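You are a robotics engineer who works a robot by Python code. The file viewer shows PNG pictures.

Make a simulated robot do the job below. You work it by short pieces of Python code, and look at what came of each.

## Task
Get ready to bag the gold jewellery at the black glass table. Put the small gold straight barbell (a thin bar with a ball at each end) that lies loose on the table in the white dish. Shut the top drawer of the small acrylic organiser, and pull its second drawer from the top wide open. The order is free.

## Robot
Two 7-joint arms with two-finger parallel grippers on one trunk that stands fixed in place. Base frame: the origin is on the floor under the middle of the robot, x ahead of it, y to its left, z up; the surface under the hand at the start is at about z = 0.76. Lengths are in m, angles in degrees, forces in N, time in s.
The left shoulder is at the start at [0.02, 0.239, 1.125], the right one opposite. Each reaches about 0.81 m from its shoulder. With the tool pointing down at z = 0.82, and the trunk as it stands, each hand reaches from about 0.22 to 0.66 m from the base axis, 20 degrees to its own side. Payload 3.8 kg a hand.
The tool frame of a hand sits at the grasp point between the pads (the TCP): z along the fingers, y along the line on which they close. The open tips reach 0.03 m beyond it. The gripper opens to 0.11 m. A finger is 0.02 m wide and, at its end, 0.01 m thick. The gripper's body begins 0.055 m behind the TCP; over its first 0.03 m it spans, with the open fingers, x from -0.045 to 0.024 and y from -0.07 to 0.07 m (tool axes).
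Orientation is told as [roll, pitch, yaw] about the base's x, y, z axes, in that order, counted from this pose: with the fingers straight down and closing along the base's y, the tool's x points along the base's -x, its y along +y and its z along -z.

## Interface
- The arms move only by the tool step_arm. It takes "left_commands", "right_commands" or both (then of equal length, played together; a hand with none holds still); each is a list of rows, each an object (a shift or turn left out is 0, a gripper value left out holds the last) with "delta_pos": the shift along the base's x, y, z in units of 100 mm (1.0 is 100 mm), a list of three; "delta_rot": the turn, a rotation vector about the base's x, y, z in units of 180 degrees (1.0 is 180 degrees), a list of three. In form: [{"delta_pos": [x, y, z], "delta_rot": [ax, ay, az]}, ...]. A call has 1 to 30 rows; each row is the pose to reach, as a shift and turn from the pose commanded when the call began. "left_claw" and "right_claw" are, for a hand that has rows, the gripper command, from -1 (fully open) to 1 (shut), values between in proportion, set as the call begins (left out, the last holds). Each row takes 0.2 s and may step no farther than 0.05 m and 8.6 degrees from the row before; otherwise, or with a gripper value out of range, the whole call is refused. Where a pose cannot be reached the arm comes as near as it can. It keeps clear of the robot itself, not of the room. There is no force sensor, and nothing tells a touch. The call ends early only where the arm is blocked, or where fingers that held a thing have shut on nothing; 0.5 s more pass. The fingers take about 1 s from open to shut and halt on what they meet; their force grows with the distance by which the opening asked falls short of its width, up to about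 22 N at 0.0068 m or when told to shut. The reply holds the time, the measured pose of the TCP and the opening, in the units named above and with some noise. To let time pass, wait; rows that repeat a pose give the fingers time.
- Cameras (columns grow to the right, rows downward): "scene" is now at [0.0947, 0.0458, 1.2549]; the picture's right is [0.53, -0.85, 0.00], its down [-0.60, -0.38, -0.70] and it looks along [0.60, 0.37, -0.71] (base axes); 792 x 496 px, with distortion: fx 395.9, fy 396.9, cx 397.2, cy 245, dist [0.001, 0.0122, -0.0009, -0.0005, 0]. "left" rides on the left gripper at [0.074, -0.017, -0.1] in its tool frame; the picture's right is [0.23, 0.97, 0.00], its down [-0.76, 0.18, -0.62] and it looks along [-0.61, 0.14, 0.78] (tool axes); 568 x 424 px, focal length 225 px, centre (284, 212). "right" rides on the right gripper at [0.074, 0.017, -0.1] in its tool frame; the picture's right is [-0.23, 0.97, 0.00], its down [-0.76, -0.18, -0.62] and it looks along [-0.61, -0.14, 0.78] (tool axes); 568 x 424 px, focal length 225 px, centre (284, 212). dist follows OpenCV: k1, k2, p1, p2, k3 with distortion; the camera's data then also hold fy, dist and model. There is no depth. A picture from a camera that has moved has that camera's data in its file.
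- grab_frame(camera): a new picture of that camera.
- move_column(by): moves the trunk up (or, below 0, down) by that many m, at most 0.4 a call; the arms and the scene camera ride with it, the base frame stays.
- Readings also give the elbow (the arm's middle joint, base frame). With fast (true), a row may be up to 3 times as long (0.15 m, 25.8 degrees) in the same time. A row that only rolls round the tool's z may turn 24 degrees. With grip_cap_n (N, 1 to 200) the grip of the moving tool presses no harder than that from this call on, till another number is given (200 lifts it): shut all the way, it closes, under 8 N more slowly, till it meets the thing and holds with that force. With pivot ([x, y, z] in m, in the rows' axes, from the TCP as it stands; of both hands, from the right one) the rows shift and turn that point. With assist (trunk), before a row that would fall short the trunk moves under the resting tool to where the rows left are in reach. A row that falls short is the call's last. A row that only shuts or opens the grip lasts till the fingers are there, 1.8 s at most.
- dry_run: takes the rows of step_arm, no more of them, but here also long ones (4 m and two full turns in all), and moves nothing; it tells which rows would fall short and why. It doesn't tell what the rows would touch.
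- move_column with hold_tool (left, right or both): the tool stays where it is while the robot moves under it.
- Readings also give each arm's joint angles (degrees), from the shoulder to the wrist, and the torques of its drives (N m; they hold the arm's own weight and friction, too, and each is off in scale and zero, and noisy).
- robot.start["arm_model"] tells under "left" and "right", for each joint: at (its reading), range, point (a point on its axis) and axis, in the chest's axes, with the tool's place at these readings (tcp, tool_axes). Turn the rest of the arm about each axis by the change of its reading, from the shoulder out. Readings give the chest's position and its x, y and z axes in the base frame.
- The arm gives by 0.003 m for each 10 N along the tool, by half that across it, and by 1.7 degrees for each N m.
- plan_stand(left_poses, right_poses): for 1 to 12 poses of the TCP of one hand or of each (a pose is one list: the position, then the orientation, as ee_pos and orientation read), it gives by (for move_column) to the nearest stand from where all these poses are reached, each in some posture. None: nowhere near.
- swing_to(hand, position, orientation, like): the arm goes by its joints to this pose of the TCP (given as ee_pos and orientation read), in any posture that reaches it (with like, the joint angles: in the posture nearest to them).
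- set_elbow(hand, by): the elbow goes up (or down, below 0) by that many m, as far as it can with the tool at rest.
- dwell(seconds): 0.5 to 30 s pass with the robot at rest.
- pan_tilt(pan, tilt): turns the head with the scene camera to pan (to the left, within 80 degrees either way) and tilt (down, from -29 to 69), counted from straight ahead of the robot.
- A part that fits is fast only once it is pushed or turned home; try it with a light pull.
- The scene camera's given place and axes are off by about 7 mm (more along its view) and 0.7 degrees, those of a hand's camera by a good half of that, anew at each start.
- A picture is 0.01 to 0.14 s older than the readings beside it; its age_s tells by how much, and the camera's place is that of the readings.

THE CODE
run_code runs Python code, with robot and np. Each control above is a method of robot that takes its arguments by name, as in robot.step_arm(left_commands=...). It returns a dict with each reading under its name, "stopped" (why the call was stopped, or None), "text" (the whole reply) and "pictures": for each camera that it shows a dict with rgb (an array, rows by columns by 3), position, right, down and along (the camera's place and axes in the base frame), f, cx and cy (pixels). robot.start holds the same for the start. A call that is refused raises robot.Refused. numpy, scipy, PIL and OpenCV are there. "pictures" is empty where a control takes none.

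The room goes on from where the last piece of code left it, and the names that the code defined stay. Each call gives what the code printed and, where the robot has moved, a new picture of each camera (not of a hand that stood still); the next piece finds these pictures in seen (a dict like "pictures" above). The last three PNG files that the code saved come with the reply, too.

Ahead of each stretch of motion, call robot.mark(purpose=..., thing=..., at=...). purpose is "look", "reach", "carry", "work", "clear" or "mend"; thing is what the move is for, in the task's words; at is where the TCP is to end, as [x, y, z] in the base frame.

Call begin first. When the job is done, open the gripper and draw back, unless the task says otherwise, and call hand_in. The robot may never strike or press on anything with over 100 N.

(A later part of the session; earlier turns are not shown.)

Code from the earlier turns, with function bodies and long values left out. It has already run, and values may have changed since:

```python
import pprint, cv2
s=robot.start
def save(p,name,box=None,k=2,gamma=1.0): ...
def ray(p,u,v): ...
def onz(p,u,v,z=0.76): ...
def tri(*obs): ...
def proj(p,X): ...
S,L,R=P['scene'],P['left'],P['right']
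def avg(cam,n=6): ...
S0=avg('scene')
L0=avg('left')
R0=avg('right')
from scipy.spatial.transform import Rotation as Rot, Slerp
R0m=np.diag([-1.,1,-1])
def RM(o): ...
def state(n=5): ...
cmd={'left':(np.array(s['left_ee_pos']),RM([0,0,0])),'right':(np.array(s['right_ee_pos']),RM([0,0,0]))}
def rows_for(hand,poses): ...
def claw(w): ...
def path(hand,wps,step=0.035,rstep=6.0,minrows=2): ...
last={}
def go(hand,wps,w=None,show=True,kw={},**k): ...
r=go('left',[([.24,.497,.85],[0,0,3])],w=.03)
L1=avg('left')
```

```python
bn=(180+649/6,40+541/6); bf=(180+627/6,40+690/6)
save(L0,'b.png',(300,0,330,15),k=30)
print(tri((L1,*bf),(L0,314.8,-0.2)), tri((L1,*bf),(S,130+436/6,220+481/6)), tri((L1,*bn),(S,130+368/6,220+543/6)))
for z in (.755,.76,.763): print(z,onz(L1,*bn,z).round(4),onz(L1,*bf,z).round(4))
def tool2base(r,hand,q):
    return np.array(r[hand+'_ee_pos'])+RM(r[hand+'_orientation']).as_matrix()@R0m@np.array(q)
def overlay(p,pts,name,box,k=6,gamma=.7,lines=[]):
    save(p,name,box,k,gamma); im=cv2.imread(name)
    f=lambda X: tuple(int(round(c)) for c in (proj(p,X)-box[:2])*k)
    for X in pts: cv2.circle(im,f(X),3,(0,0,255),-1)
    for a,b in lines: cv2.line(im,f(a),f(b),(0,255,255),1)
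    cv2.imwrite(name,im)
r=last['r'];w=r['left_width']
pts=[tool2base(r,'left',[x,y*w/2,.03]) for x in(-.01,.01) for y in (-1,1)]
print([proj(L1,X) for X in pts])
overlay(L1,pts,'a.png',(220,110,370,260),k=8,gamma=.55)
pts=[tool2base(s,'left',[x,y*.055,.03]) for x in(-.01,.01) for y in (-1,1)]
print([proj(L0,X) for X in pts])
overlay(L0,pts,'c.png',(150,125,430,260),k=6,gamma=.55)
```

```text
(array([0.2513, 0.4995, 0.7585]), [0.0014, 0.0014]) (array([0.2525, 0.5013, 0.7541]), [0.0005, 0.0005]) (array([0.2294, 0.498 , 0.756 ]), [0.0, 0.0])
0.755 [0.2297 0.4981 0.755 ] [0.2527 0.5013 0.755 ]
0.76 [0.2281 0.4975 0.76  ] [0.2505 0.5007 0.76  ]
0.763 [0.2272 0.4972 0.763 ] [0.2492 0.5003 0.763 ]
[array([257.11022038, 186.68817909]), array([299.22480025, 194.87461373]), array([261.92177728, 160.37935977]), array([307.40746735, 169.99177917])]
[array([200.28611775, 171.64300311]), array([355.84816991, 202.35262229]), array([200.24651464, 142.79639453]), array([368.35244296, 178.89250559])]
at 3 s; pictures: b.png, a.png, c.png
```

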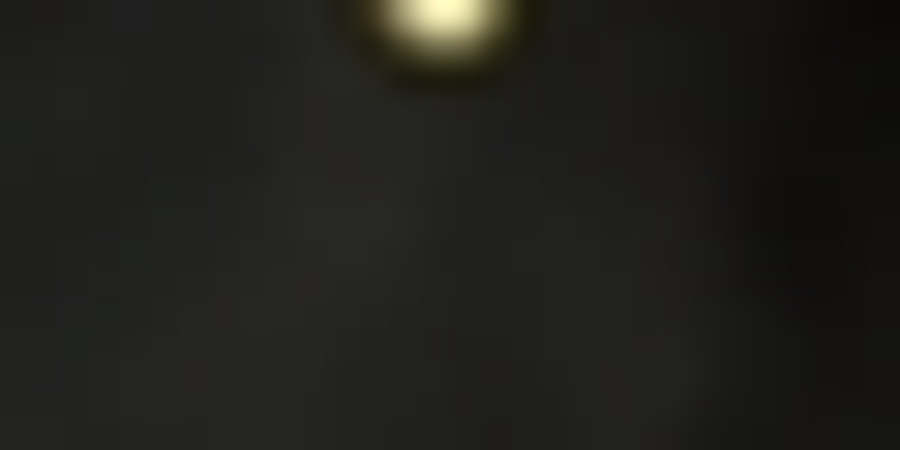

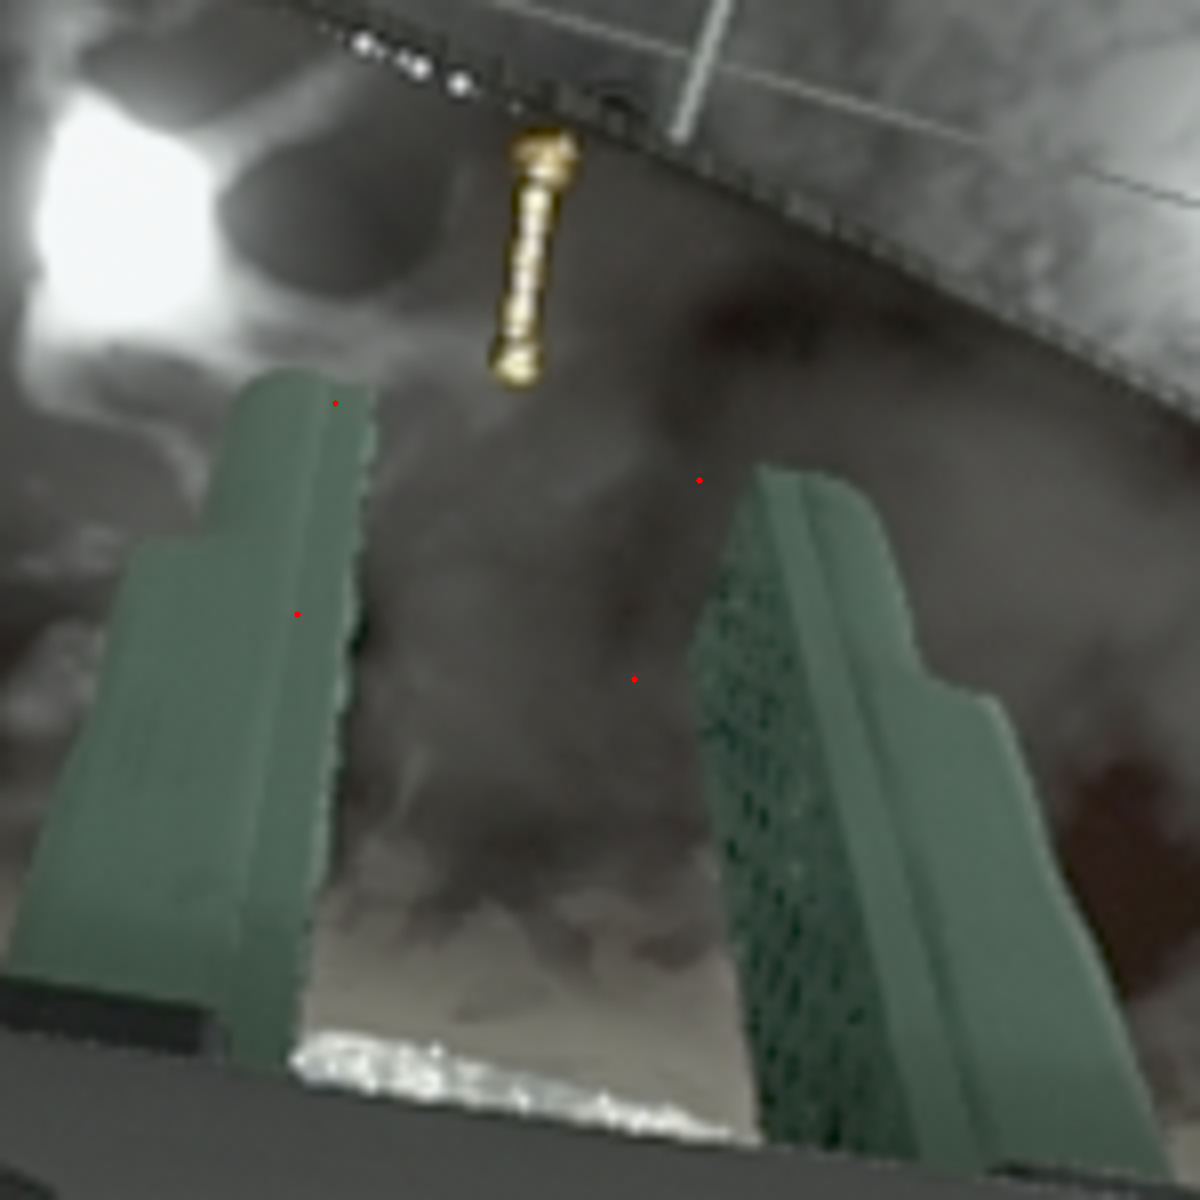

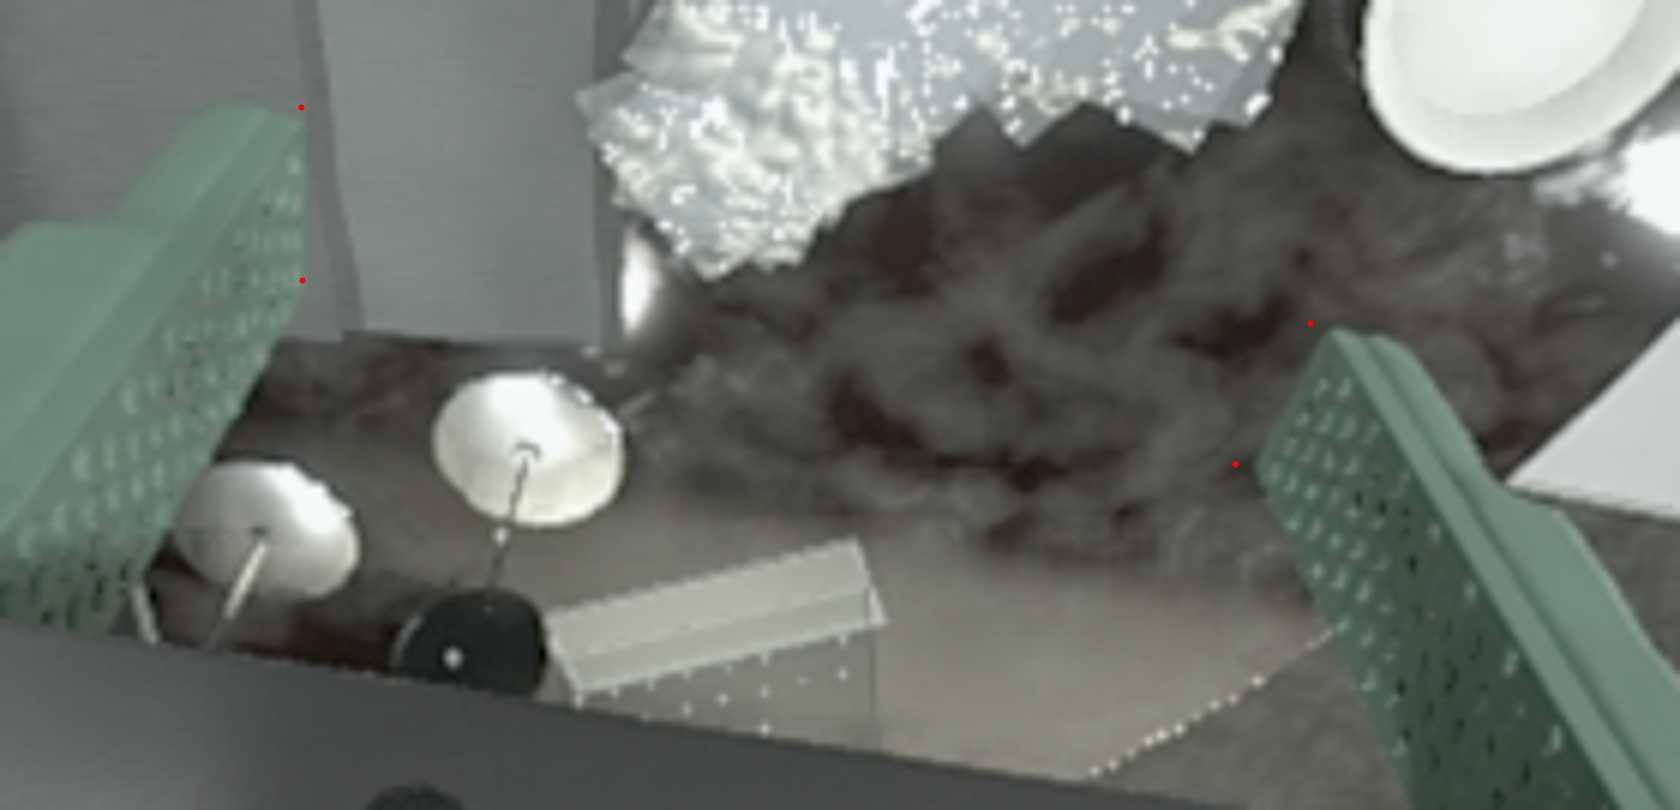

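```python
from scipy.optimize import least_squares
def camR(p):
    M=np.array([p['right'],p['down'],p['along']]).T
    U,_,V=np.linalg.svd(M);return U@V
print(L0['position'],R0['position'])
# nominal mounts
mount={'left':(np.array([.074,-.017,-.1]),np.array(s['arm_model']['left']['tool_axes'])@camR(L0)),
       'right':(np.array([.074,.017,-.1]),np.array(s['arm_model']['right']['tool_axes'])@camR(R0))}
def toolpose(p,hand):
    t,M=mount[hand];Rt=camR(p)@M.T
    return p['position']-Rt@t,Rt
def orient(Rt): return Rot.from_matrix(Rt@R0m).as_euler('xyz',degrees=True).round(2)
for p in (L0,L1): t,Rt=toolpose(p,'left');print(t.round(4),orient(Rt))
fobs=[([.01,-.015,.03],(267.25,158.1)),([.01,.015,.03],(314.6,168.0)),([-.01,.015,.03],(306,191.9)),([.01,-.055,.03],(200.8,144.5)),([-.01,-.055,.03],(200.8,171.3)),([.01,.055,.03],(372,179.7)),([-.01,.055,.03],(359.2,202))]
def mnt(hand,x):
    t,M=mount[hand];return t+x[:3],Rot.from_rotvec(x[3:6]).as_matrix()@M
def pj(t,M,X):
    c=M.T@(np.array(X)-t);return np.array([284+224.7*c[0]/c[2],212+224.7*c[1]/c[2]])
def res(x):
    t,M=mnt('left',x)
    return np.r_[np.concatenate([(pj(t,M,X)-uv)/.7 for X,uv in fobs]),x[:3]/.0025,x[3:]/np.radians(.3)]
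f=least_squares(res,np.zeros(6));print(f.x.round(4),f.fun.round(1))
corr={'left':f.x,'right':np.zeros(6)}
def fix(p,hand):
    T,Rt=toolpose(p,hand);t,M=mnt(hand,corr[hand]);q=dict(p);C=Rt@M
    q.update(position=T+Rt@t,right=C[:,0],down=C[:,1],along=C[:,2]);return q
print(onz(fix(L1,'left'),*bn,.757),onz(fix(L1,'left'),*bf,.757))
r=go('left',[([.241,.498,.803],[0,0,8])],w=.022,step=.02)
L2=avg('left')
t,Rt=toolpose(L2,'left');print(t.round(4),orient(Rt))
save(L2,'a.png',(240,120,340,220),k=10,gamma=.7)
```

```text
[0.2976 0.4635 1.2044] [0.3468 0.0611 1.1866]
[0.3716 0.4806 1.1044] [ 0.02 -0.01  0.05]
[0.2397 0.4973 0.8521] [ 0.03 -0.18  2.71]
[-0.0026 -0.0015  0.0008 -0.0015 -0.0038  0.0039] [ 0.5 -1.  -0.7 -1.2 -1.   1.2  0.5 -1.6  0.6  1.9 -0.  -0.5 -0.2  1.6
 -1.  -0.6  0.3 -0.3 -0.7  0.7]
[0.23236798 0.49647423 0.757     ] [0.25513    0.49957574 0.757     ]
4 rows; stopped None | cmd [0.241 0.498 0.803] pos [0.2421, 0.4994, 0.8051] [-0.1, -0.1, 7.8] w 0.022 
 q [17.6, 104.5, -55.7, 119.2, 84.1, -50.6, 30.1] tq [2.96, 12.06, 5.88, -0.83, 0.11, 0.0, 0.08] elbow [0.0165, 0.5567, 1.181] chest [-0.0004, 0.001, 1.1262]
[0.2421 0.4978 0.8039] [-0.05 -0.05  7.99]
at 4 s; pictures: scene, left, a.png
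```

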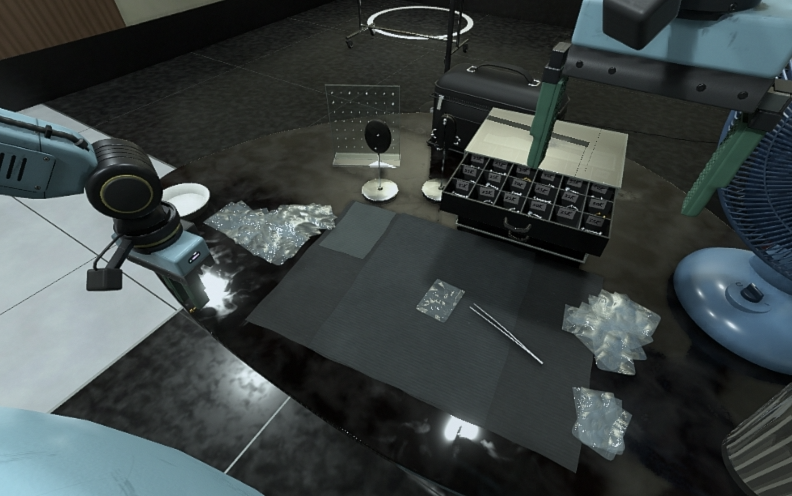

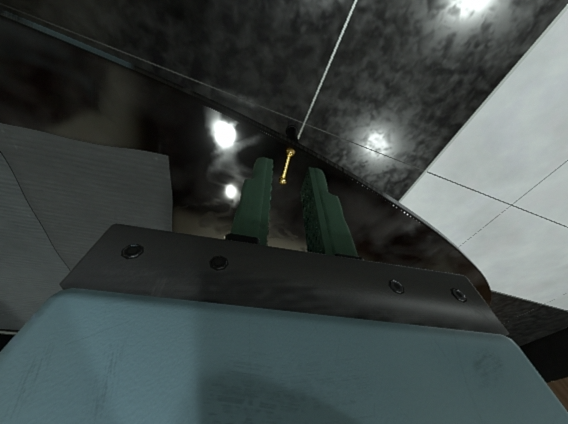

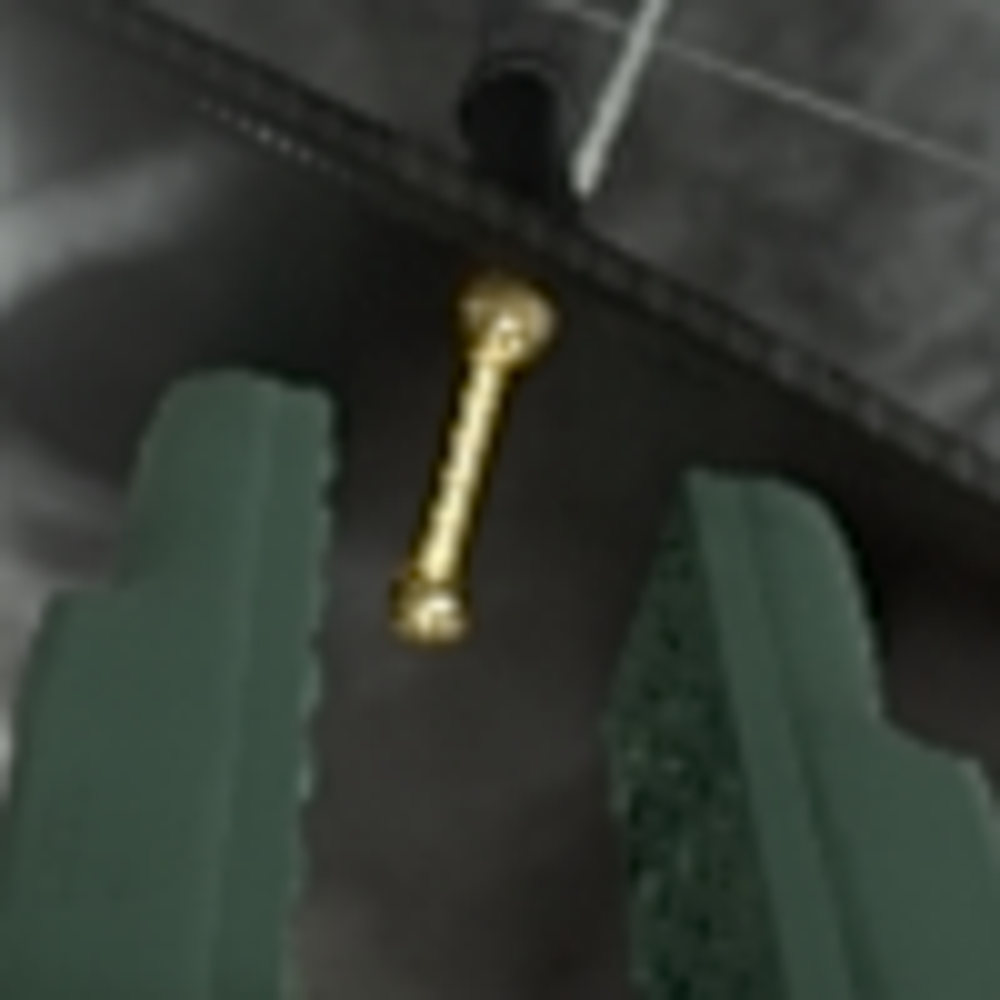

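```python
bn2=(240+50.5,120+32.2); bf2=(240+43.1,120+60.8)
F0,F1,F2=[fix(p,'left') for p in (L0,L1,L2)]
print(tri((F1,*bn),(F2,*bn2)),tri((F1,*bf),(F2,*bf2)),tri((F1,*bf),(F2,*bf2),(F0,314.8,-.3)))
print(tri((F2,*bf2),(S,130+436/6,220+481/6)), tri((F2,*bn2),(S,130+368/6,220+543/6)))
for z in (.755,.758,.761,.764): print(z,onz(F2,*bn2,z).round(4),onz(F2,*bf2,z).round(4))
S2=avg('scene')
T,Rt=toolpose(L2,'left')
pts=[T+Rt@[x,y,.03] for x in(-.01,.01) for y in (-.021,-.011,.011)]
overlay(S2,pts,'a.png',(165,270,225,330),k=16,gamma=.6)
save(L1,'b.png',(173,121,213,161),k=15,gamma=.6)
save(L2,'c.png',(148,135,188,175),k=15,gamma=.6)
```

```text
(array([0.2309, 0.4958, 0.7618]), [0.0002, 0.0002]) (array([0.2525, 0.4987, 0.7632]), [0.0001, 0.0001]) (array([0.2554, 0.4989, 0.7576]), [0.0008, 0.0009, 0.0015])
(array([0.2528, 0.4987, 0.7585]), [0.0022, 0.0022]) (array([0.2302, 0.4958, 0.7594]), [0.0017, 0.0017])
0.755 [0.2338 0.497  0.755 ] [0.2571 0.5003 0.755 ]
0.758 [0.2326 0.4964 0.758 ] [0.2555 0.4997 0.758 ]
0.761 [0.2314 0.4959 0.761 ] [0.2538 0.4991 0.761 ]
0.764 [0.2301 0.4953 0.764 ] [0.2521 0.4984 0.764 ]
at 4 s; pictures: a.png, b.png, c.png
```

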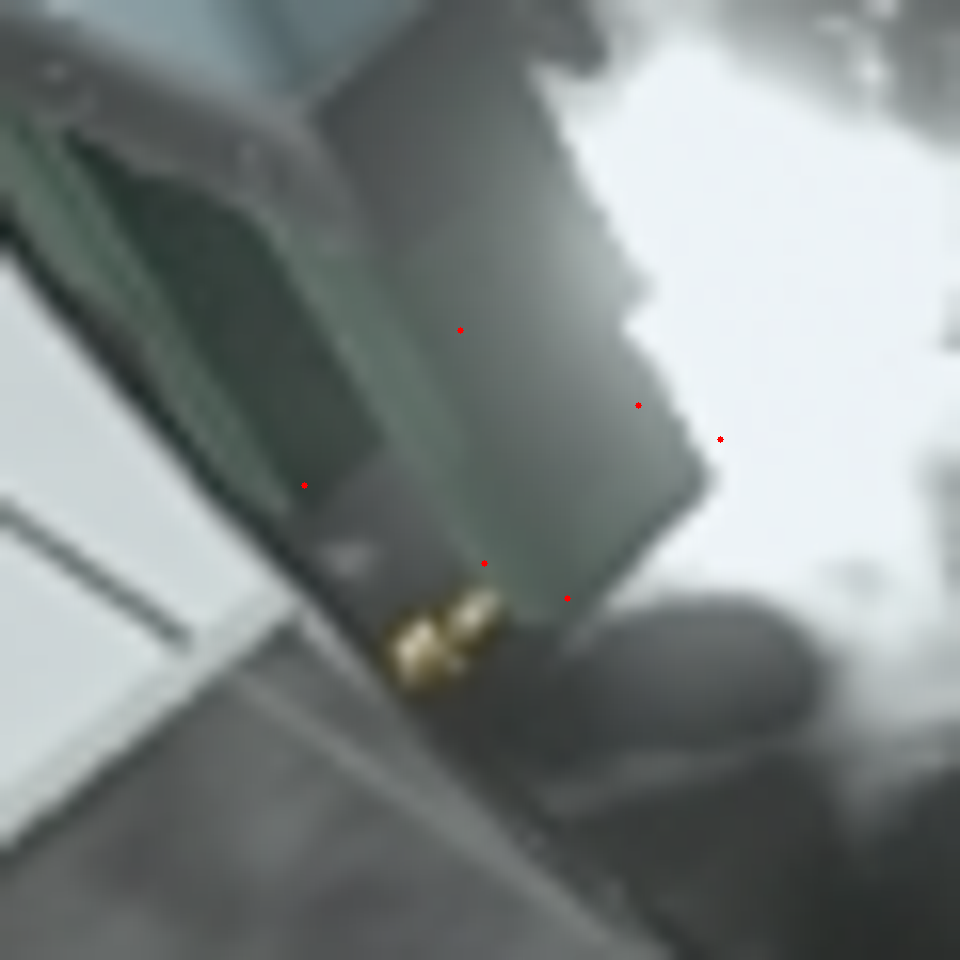

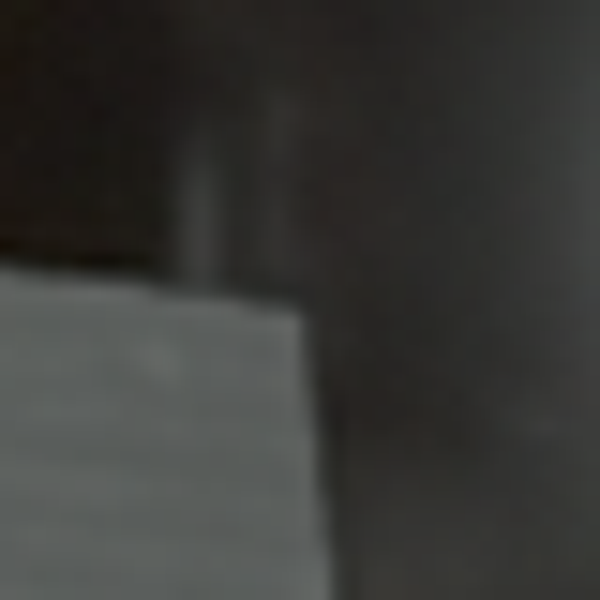

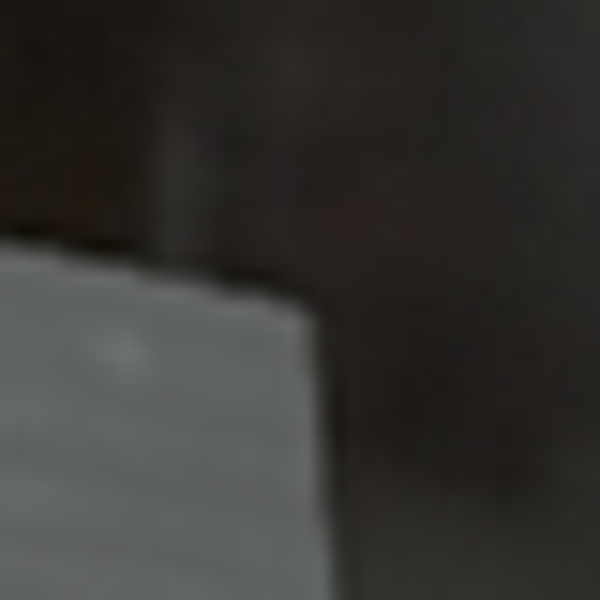

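```python
print(tri((F2,*bf2),(S,130+436/6+.4,220+481/6-2.2)), tri((F2,*bn2),(S,130+368/6+.4,220+543/6-2.2)))
print('mat',tri((F1,173+303/15,121+312/15),(F2,148+317/15,135+308/15)))
r=go('left',[([.2413,.4977,.7885],[0,0,8])],step=.006)
L3=avg('left');F3=fix(L3,'left')
t,Rt=toolpose(L3,'left');print(t.round(4),orient(Rt))
save(L3,'a.png',(240,120,340,220),k=10,gamma=.7)
S3=avg('scene')
save(S3,'b.png',(165,270,225,330),k=16,gamma=.6)
```

```text
(array([0.2538, 0.4991, 0.7599]), [0.0005, 0.0005]) (array([0.231 , 0.4957, 0.7617]), [0.0001, 0.0001])
mat (array([0.2642, 0.4189, 0.7585]), [0.0004, 0.0004])
4 rows; stopped None | cmd [0.2413 0.4977 0.7885] pos [0.2429, 0.4978, 0.7889] [-0.1, -0.1, 7.9] w 0.0217 
 q [16.8, 102.6, -56.3, 118.0, 82.1, -49.9, 30.8] tq [3.29, 11.54, 6.13, -0.54, 0.03, -0.06, 0.17] elbow [0.0209, 0.5572, 1.1716] chest [-0.0004, 0.001, 1.1262]
[0.2426 0.4976 0.7906] [-0.1  -0.09  8.06]
at 5 s; pictures: scene, left, a.png, b.png
```

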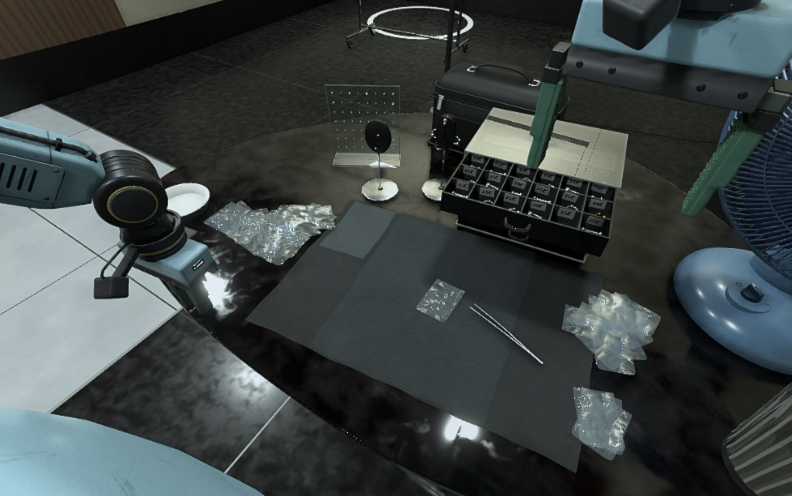

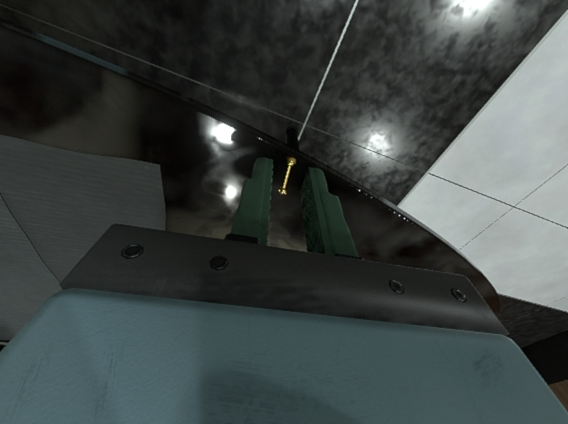

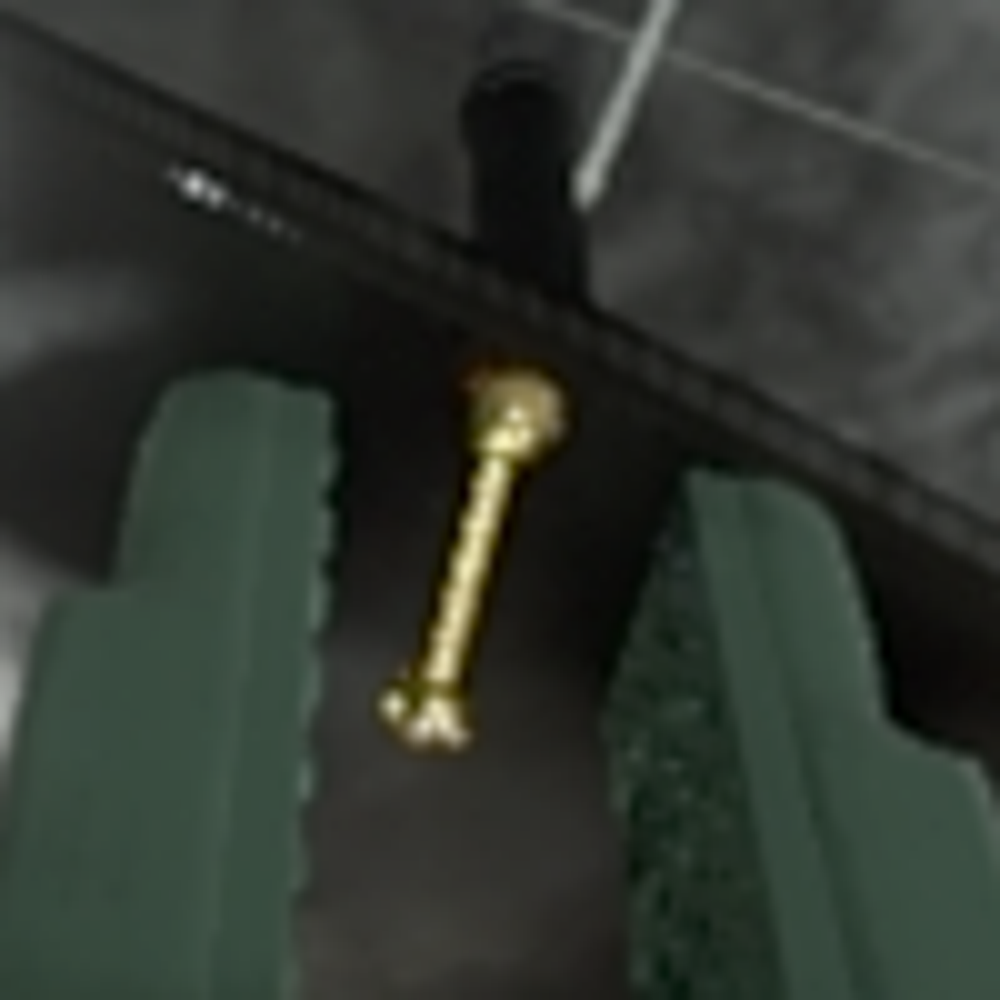

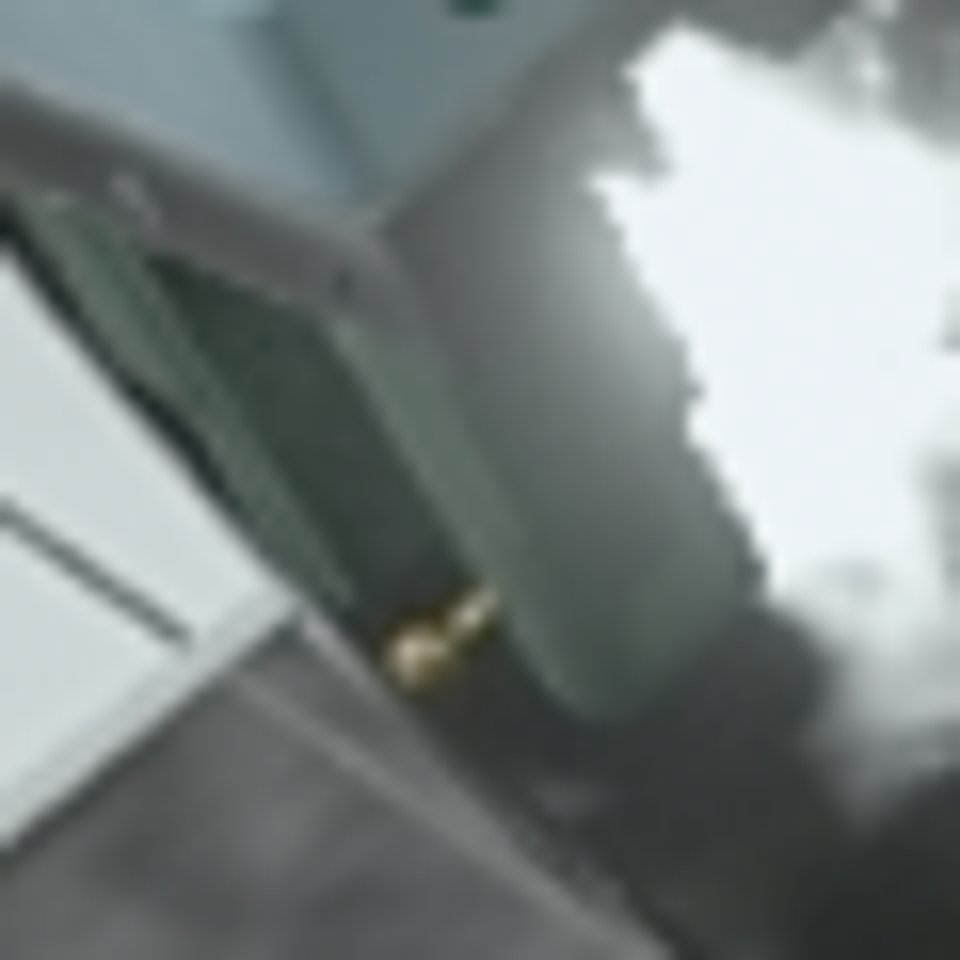

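```python
r=go('left',[([.2410,.4977,.7865],[0,0,8])],step=.006,minrows=1)
L4=avg('left');F4=fix(L4,'left')
t,Rt=toolpose(L4,'left');print(t.round(4),orient(Rt))
save(L4,'a.png',(240,120,340,220),k=10,gamma=.7)
```

```text
2 rows; stopped None | cmd [0.241  0.4977 0.7865] pos [0.2429, 0.4977, 0.7889] [0.0, -0.2, 7.8] w 0.0217 
 q [16.8, 102.5, -56.2, 117.9, 82.0, -50.0, 30.9] tq [2.24, 10.65, 5.67, -0.96, 0.05, 0.05, 0.16] elbow [0.0231, 0.5596, 1.1738] chest [-0.0006, 0.0006, 1.1263]
[0.2426 0.4975 0.7905] [-0.   -0.1   8.03]
at 5 s; pictures: scene, a.png
```

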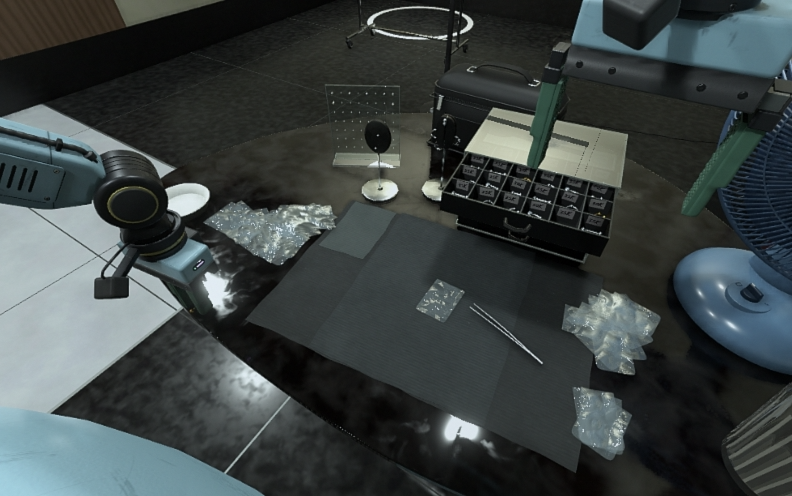

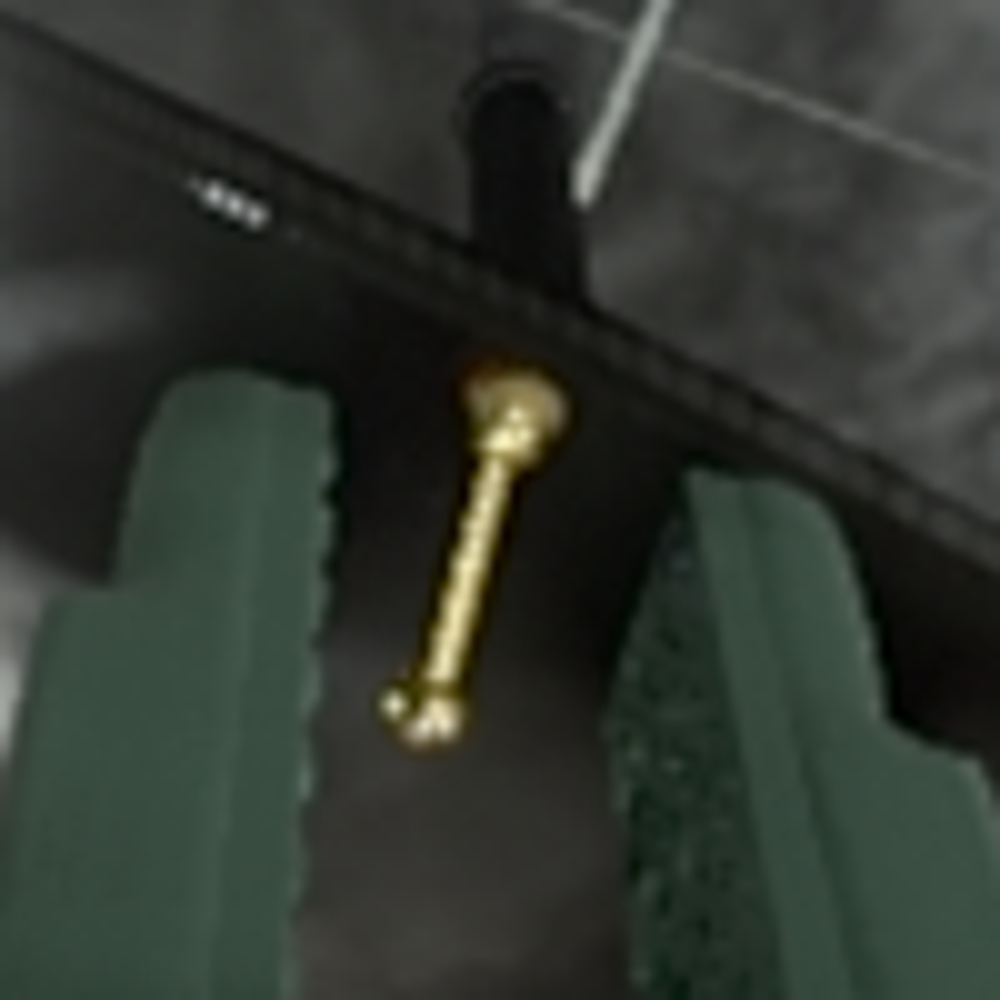

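```python
r=go('left',[([.2411,.4977,.7882],[0,0,8])],w=0,minrows=5,kw={'grip_cap_n':7.5})
print(r['text'])
L5=avg('left')
t,Rt=toolpose(L5,'left');print(t.round(4),orient(Rt))
save(L5,'a.png',(240,120,340,220),k=10,gamma=.7)
```

```text
5 rows; stopped None | cmd [0.2411 0.4977 0.7882] pos [0.2429, 0.4975, 0.7889] [0.0, 0.0, 8.0] w 0.0047 
 q [16.8, 102.4, -56.1, 118.0, 82.0, -50.2, 31.0] tq [3.07, 11.34, 5.76, -0.3, 0.24, -0.03, 0.16] elbow [0.0231, 0.5596, 1.1738] chest [-0.0005, 0.0008, 1.1262]
time_s: 7.5
left_ee_pos: [0.2429, 0.4975, 0.7889]
left_orientation: [0.0, 0.0, 8.0]
left_width: 0.0047
left_joint angles: [16.8, 102.4, -56.1, 118.0, 82.0, -50.2, 31.0]
left_joint torques: [3.07, 11.34, 5.76, -0.3, 0.24, -0.03, 0.16]
left_elbow: [0.0231, 0.5596, 1.1738]
right_ee_pos: [0.4191, 0.0434, 1.0855]
right_orientation: [0.0, 0.1, -0.1]
right_width: 0.1101
right_joint angles: [98.5, 3.2, -73.7, 80.5, -84.1, 107.8, -100.6]
right_joint torques: [14.21, 0.14, 6.55, -0.2, -0.03, -0.05, -0.05]
right_elbow: [0.3397, -0.2271, 1.183]
left joints allow a turn about the tool's z of: [200.0, -140.0]
trunk travel left (down, up): [-0.222, 0.348]
chest position: [-0.0005, 0.0008, 1.1262]
chest axes: [[1.0, 0.0, 0.0001], [0.0, 1.0, 0.0002], [-0.0001, -0.0002, 1.0]]
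head pan, tilt: [31.8, 45.3]
[0.2422 0.4972 0.7901] [ 0.08 -0.02  8.  ]
at 8 s; pictures: scene, left, a.png
```

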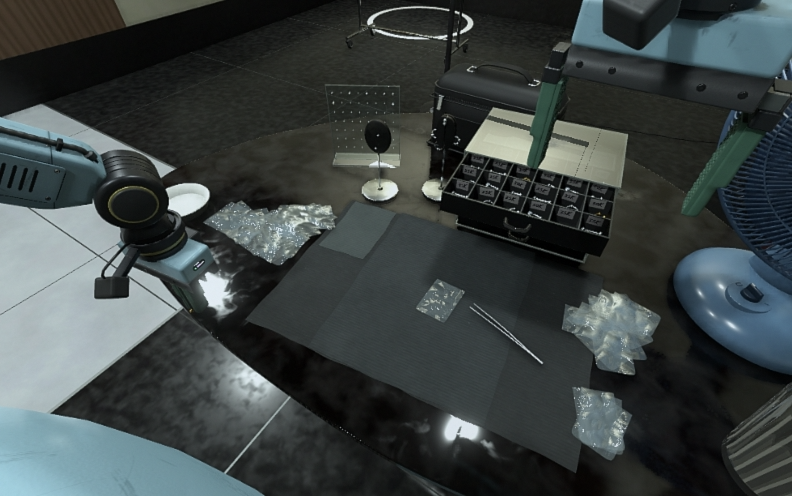

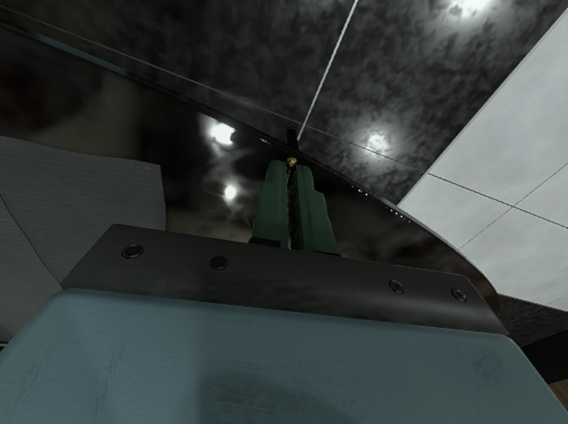

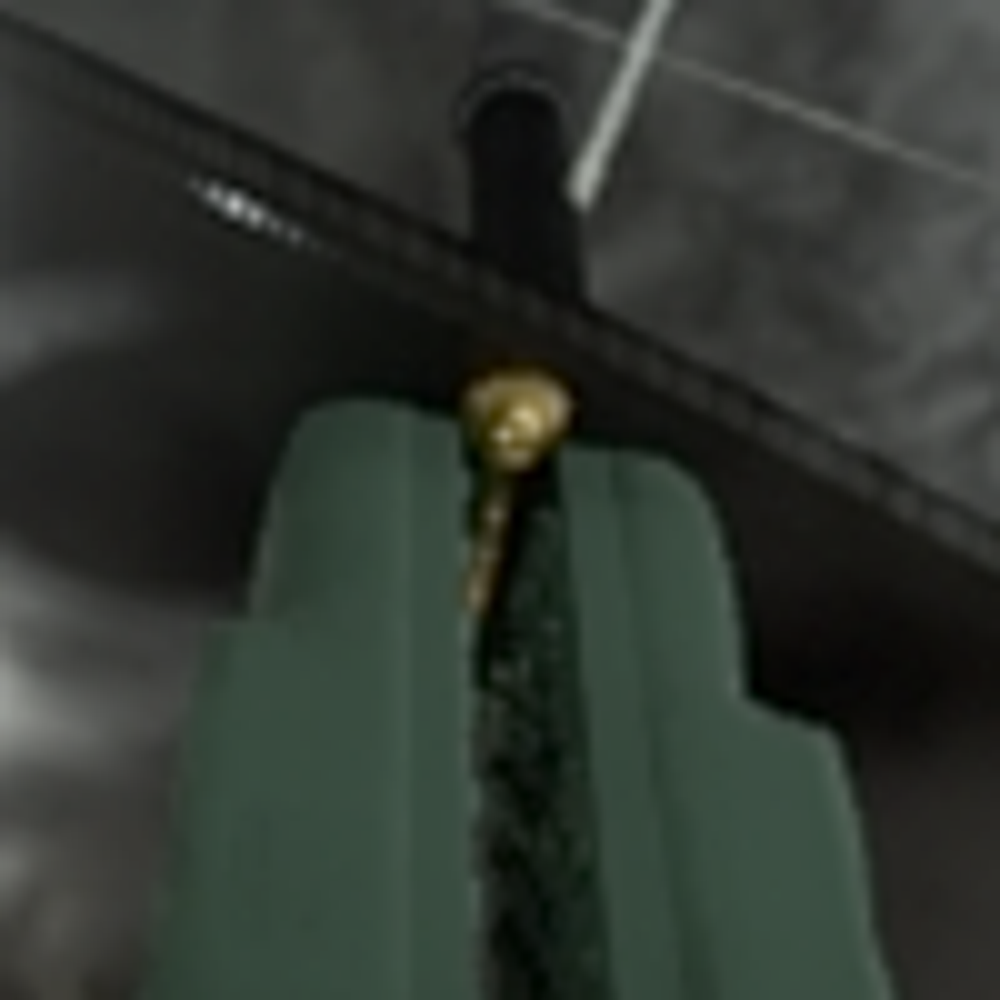

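```python
def contour(p,seed,th=130):
    g=cv2.resize(p['rgb'].mean(2).astype(np.float32),None,fx=4,fy=4,interpolation=cv2.INTER_CUBIC)
    n,lab=cv2.connectedComponents((g>th).astype(np.uint8))
    m=(lab==lab[seed[1]*4,seed[0]*4]).astype(np.uint8)
    c=max(cv2.findContours(m,cv2.RETR_EXTERNAL,cv2.CHAIN_APPROX_NONE)[0],key=len)[:,0]
    return (c[::8]+.5)/4
cl=contour(L0,(407,123));cs=contour(S0,(180,201))+[.4,-2.2]
def circ(Q):
    A=np.c_[2*Q[:,:2],np.ones(len(Q))];x=np.linalg.lstsq(A,(Q[:,:2]**2).sum(1),rcond=None)[0]
    rr=np.linalg.norm(Q[:,:2]-x[:2],axis=1);return x[:2].round(4),rr.mean().round(4),rr.std().round(4)
for z in (.77,.775,.78,.785):
    print(z,circ(np.array([onz(F0,*q,z) for q in cl])),circ(np.array([onz(S0,*q,z) for q in cs])))
save(L0,'a.png',(365,80,455,170),k=10,gamma=1.5)
save(S0,'b.png',(140,170,220,235),k=12,gamma=1.)
for o in ([0,0,8],[10,0,8],[15,0,0],[15,0,-15]):
    print(o,robot.dry_run(left_commands=rows_for('left',path('left',[([.245,.499,.81],[0,0,8]),([.29,.57,.85],[o[0]/2,0,8]),([.365,.695,.84],o),([.375,.708,.80],o)],step=.025)))['text'], robot.plan_stand(left_poses=[[.375,.708,.80]+o])['text'])
```

```text
0.77 (array([0.3852, 0.7208]), np.float64(0.0543), np.float64(0.0006)) (array([0.3894, 0.7255]), np.float64(0.0538), np.float64(0.0003))
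0.775 (array([0.3842, 0.7178]), np.float64(0.0537), np.float64(0.0006)) (array([0.3863, 0.7185]), np.float64(0.0533), np.float64(0.0003))
0.78 (array([0.3833, 0.7148]), np.float64(0.0531), np.float64(0.0006)) (array([0.3833, 0.7115]), np.float64(0.0527), np.float64(0.0003))
0.785 (array([0.3823, 0.7119]), np.float64(0.0524), np.float64(0.0006)) (array([0.3803, 0.7045]), np.float64(0.0522), np.float64(0.0003))
[0, 0, 8] every row is in reach by: -0.1
[10, 0, 8] every row is in reach by: -0.1
[15, 0, 0] every row is in reach by: -0.1
[15, 0, -15] every row is in reach by: -0.1
at 8 s; pictures: scene, a.png, b.png
```

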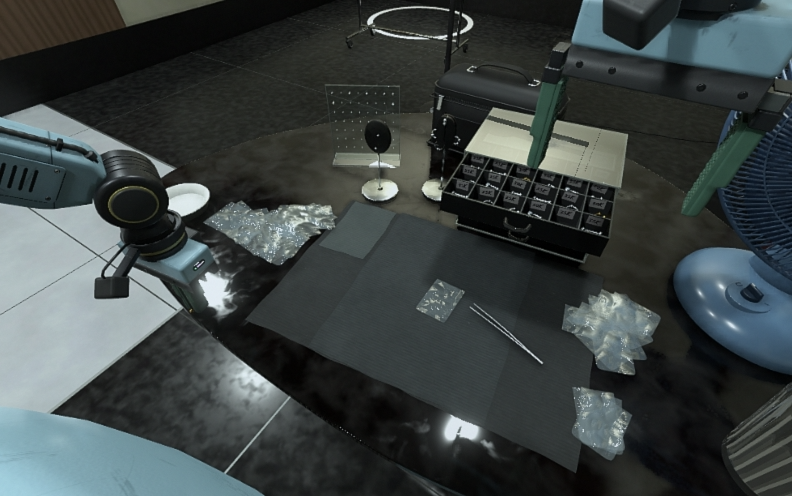

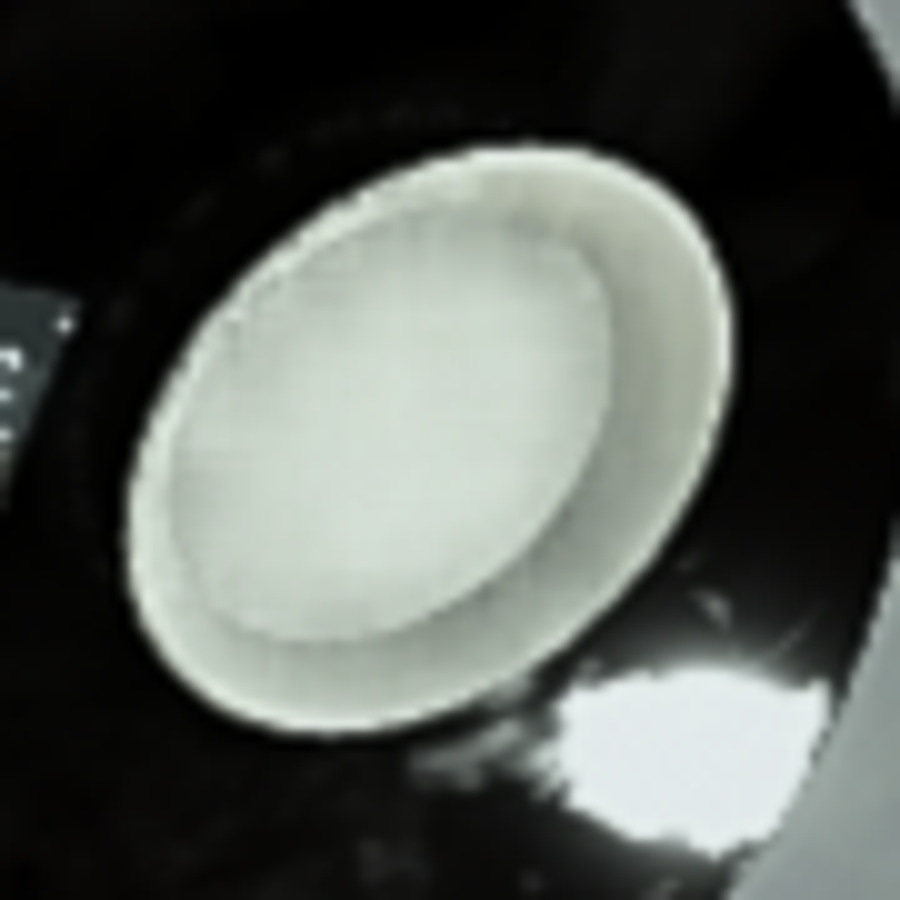

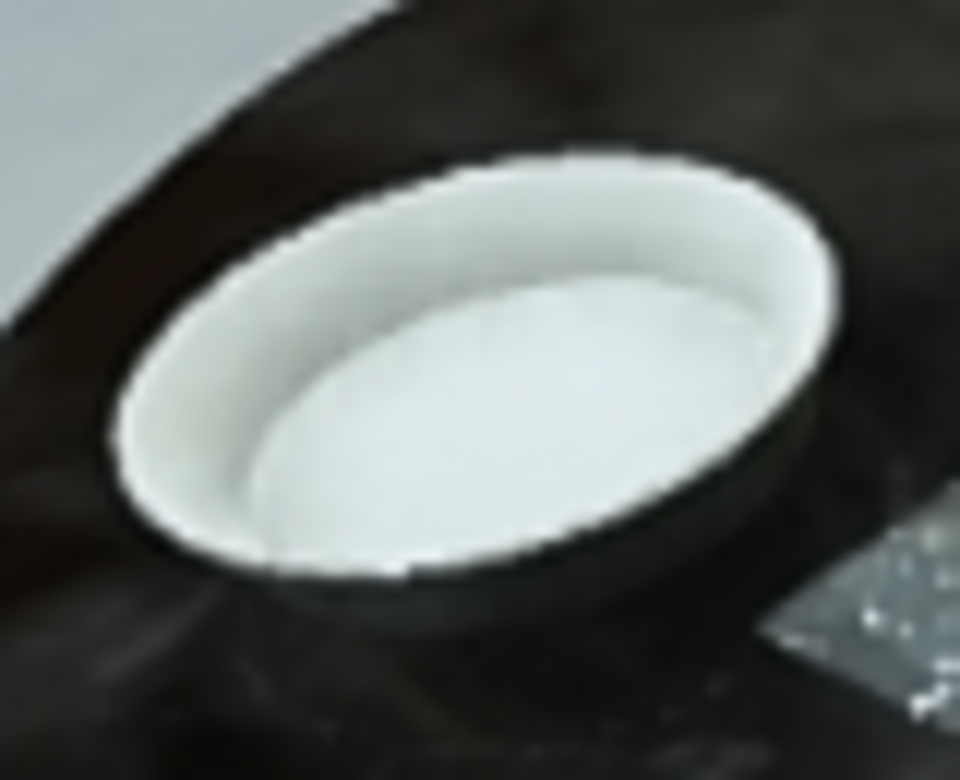

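```python
robot.mark(purpose='carry',thing='small gold straight barbell',at=[.375,.706,.794])
r=go('left',[([.245,.499,.812],[0,0,8]),([.295,.57,.845],[0,0,8]),([.362,.685,.835],[0,0,8]),([.374,.705,.808],[0,0,8])],step=.025)
L6=avg('left');F6=fix(L6,'left')
t,Rt=toolpose(L6,'left');print(t.round(4),orient(Rt))
save(L6,'a.png',(190,80,410,270),k=5,gamma=1.2)
```

```text
13 rows; stopped None | cmd [0.374 0.705 0.808] pos [0.3765, 0.7046, 0.8091] [-0.1, 0.0, 8.0] w 0.0049 
 q [44.3, 66.6, -37.1, 42.4, 71.8, -84.2, -23.4] tq [8.48, 12.11, 5.64, 1.15, 0.07, 0.0, 0.19] elbow [0.139, 0.5279, 1.039] chest [-0.0004, 0.001, 1.1262]
[0.3762 0.7043 0.8098] [0.05 0.11 7.95]
at 11 s; pictures: scene, left, a.png
```

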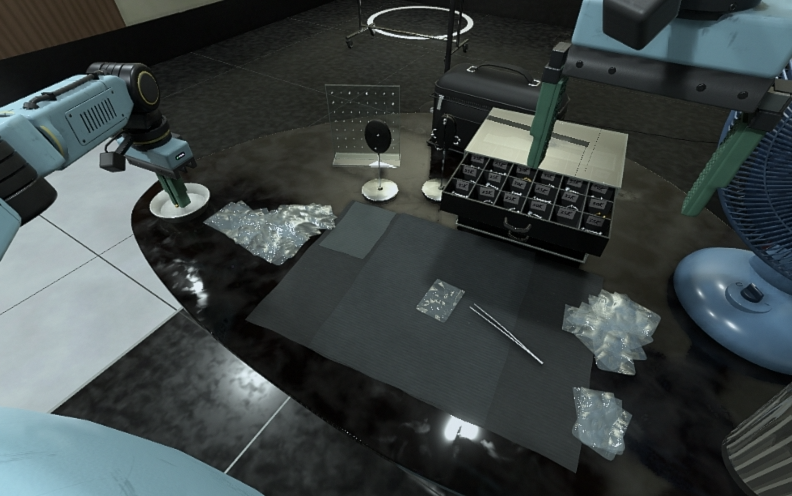

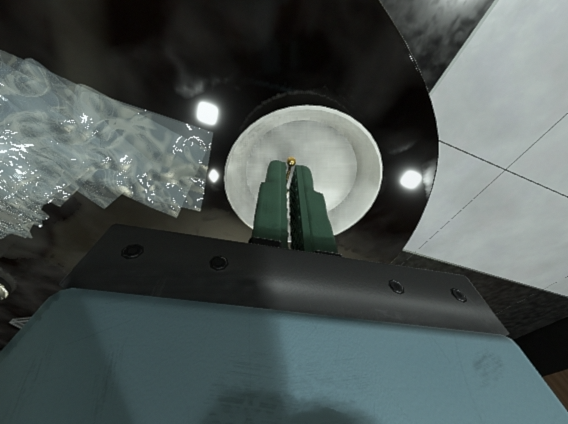

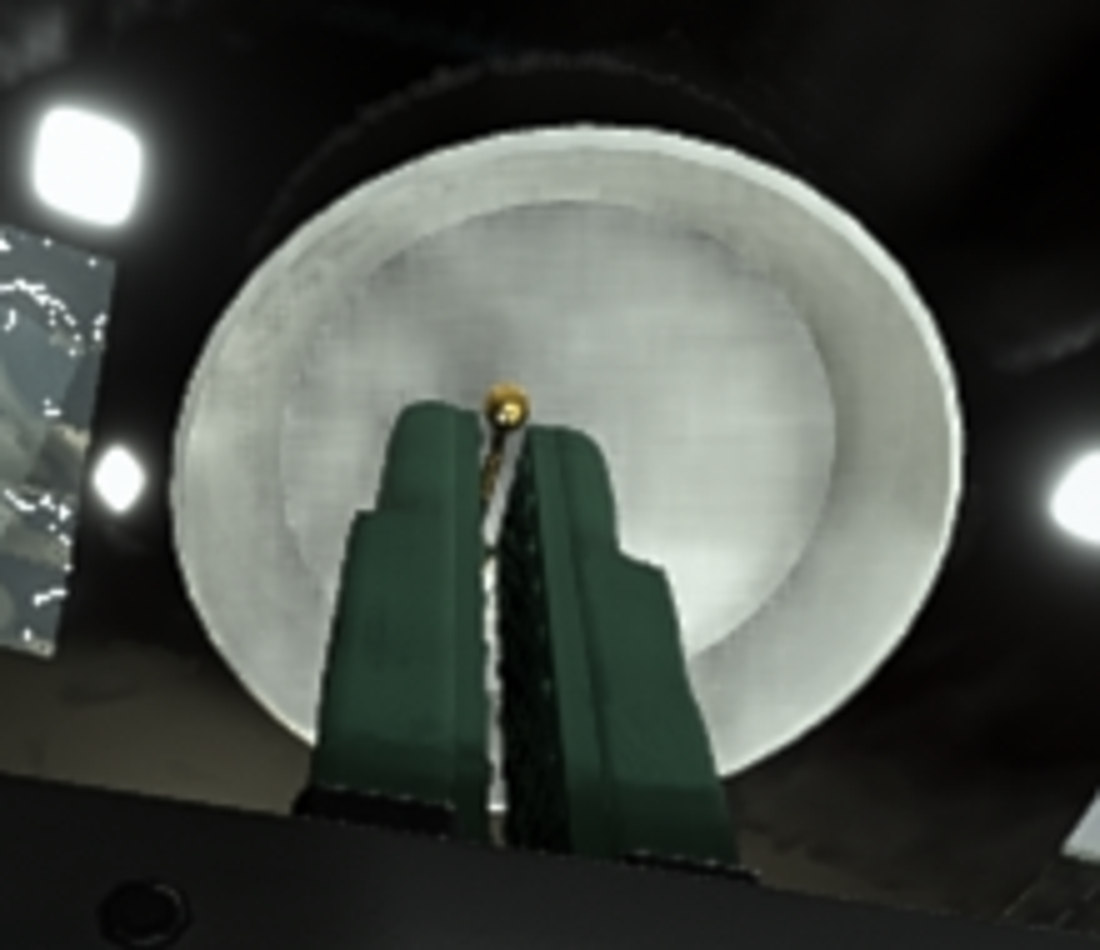

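```python
fl6=np.array([(575,199),(700,230),(790,310),(834,430),(800,560),(700,655),(282,440),(300,545),(345,292),(450,222)])/5+[190,80]
rim6=np.array([(590,125),(800,185),(920,305),(963,450),(915,625),(730,775),(310,740),(172,490),(230,300),(400,165)])/5+[190,80]
fl0=np.array([(470,203),(580,255),(612,345),(560,500),(430,615),(310,642),(200,595),(167,490),(230,335),(340,240)])/10+[365,80]
for z in (.76,.763,.766,.77):
    print(z,circ(np.array([onz(F6,*q,z) for q in fl6])),circ(np.array([onz(F0,*q,z) for q in fl0])))
for z in (.775,.778,.781,.784): print(z,circ(np.array([onz(F6,*q,z) for q in rim6])))
```

```text
0.76 (array([0.3837, 0.7186]), np.float64(0.0415), np.float64(0.0004)) (array([0.3841, 0.7171]), np.float64(0.0406), np.float64(0.0004))
0.763 (array([0.3821, 0.7177]), np.float64(0.0407), np.float64(0.0003)) (array([0.3835, 0.7154]), np.float64(0.0404), np.float64(0.0004))
0.766 (array([0.3806, 0.7169]), np.float64(0.0399), np.float64(0.0003)) (array([0.383 , 0.7137]), np.float64(0.0401), np.float64(0.0004))
0.77 (array([0.3786, 0.7157]), np.float64(0.0387), np.float64(0.0003)) (array([0.3822, 0.7114]), np.float64(0.0397), np.float64(0.0004))
0.775 (array([0.3844, 0.7191]), np.float64(0.0547), np.float64(0.0003))
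0.778 (array([0.3826, 0.7181]), np.float64(0.0534), np.float64(0.0003))
0.781 (array([0.3809, 0.7172]), np.float64(0.0522), np.float64(0.0003))
0.784 (array([0.3792, 0.7162]), np.float64(0.051), np.float64(0.0003))
at 11 s; pictures: none, as the robot has not moved
```

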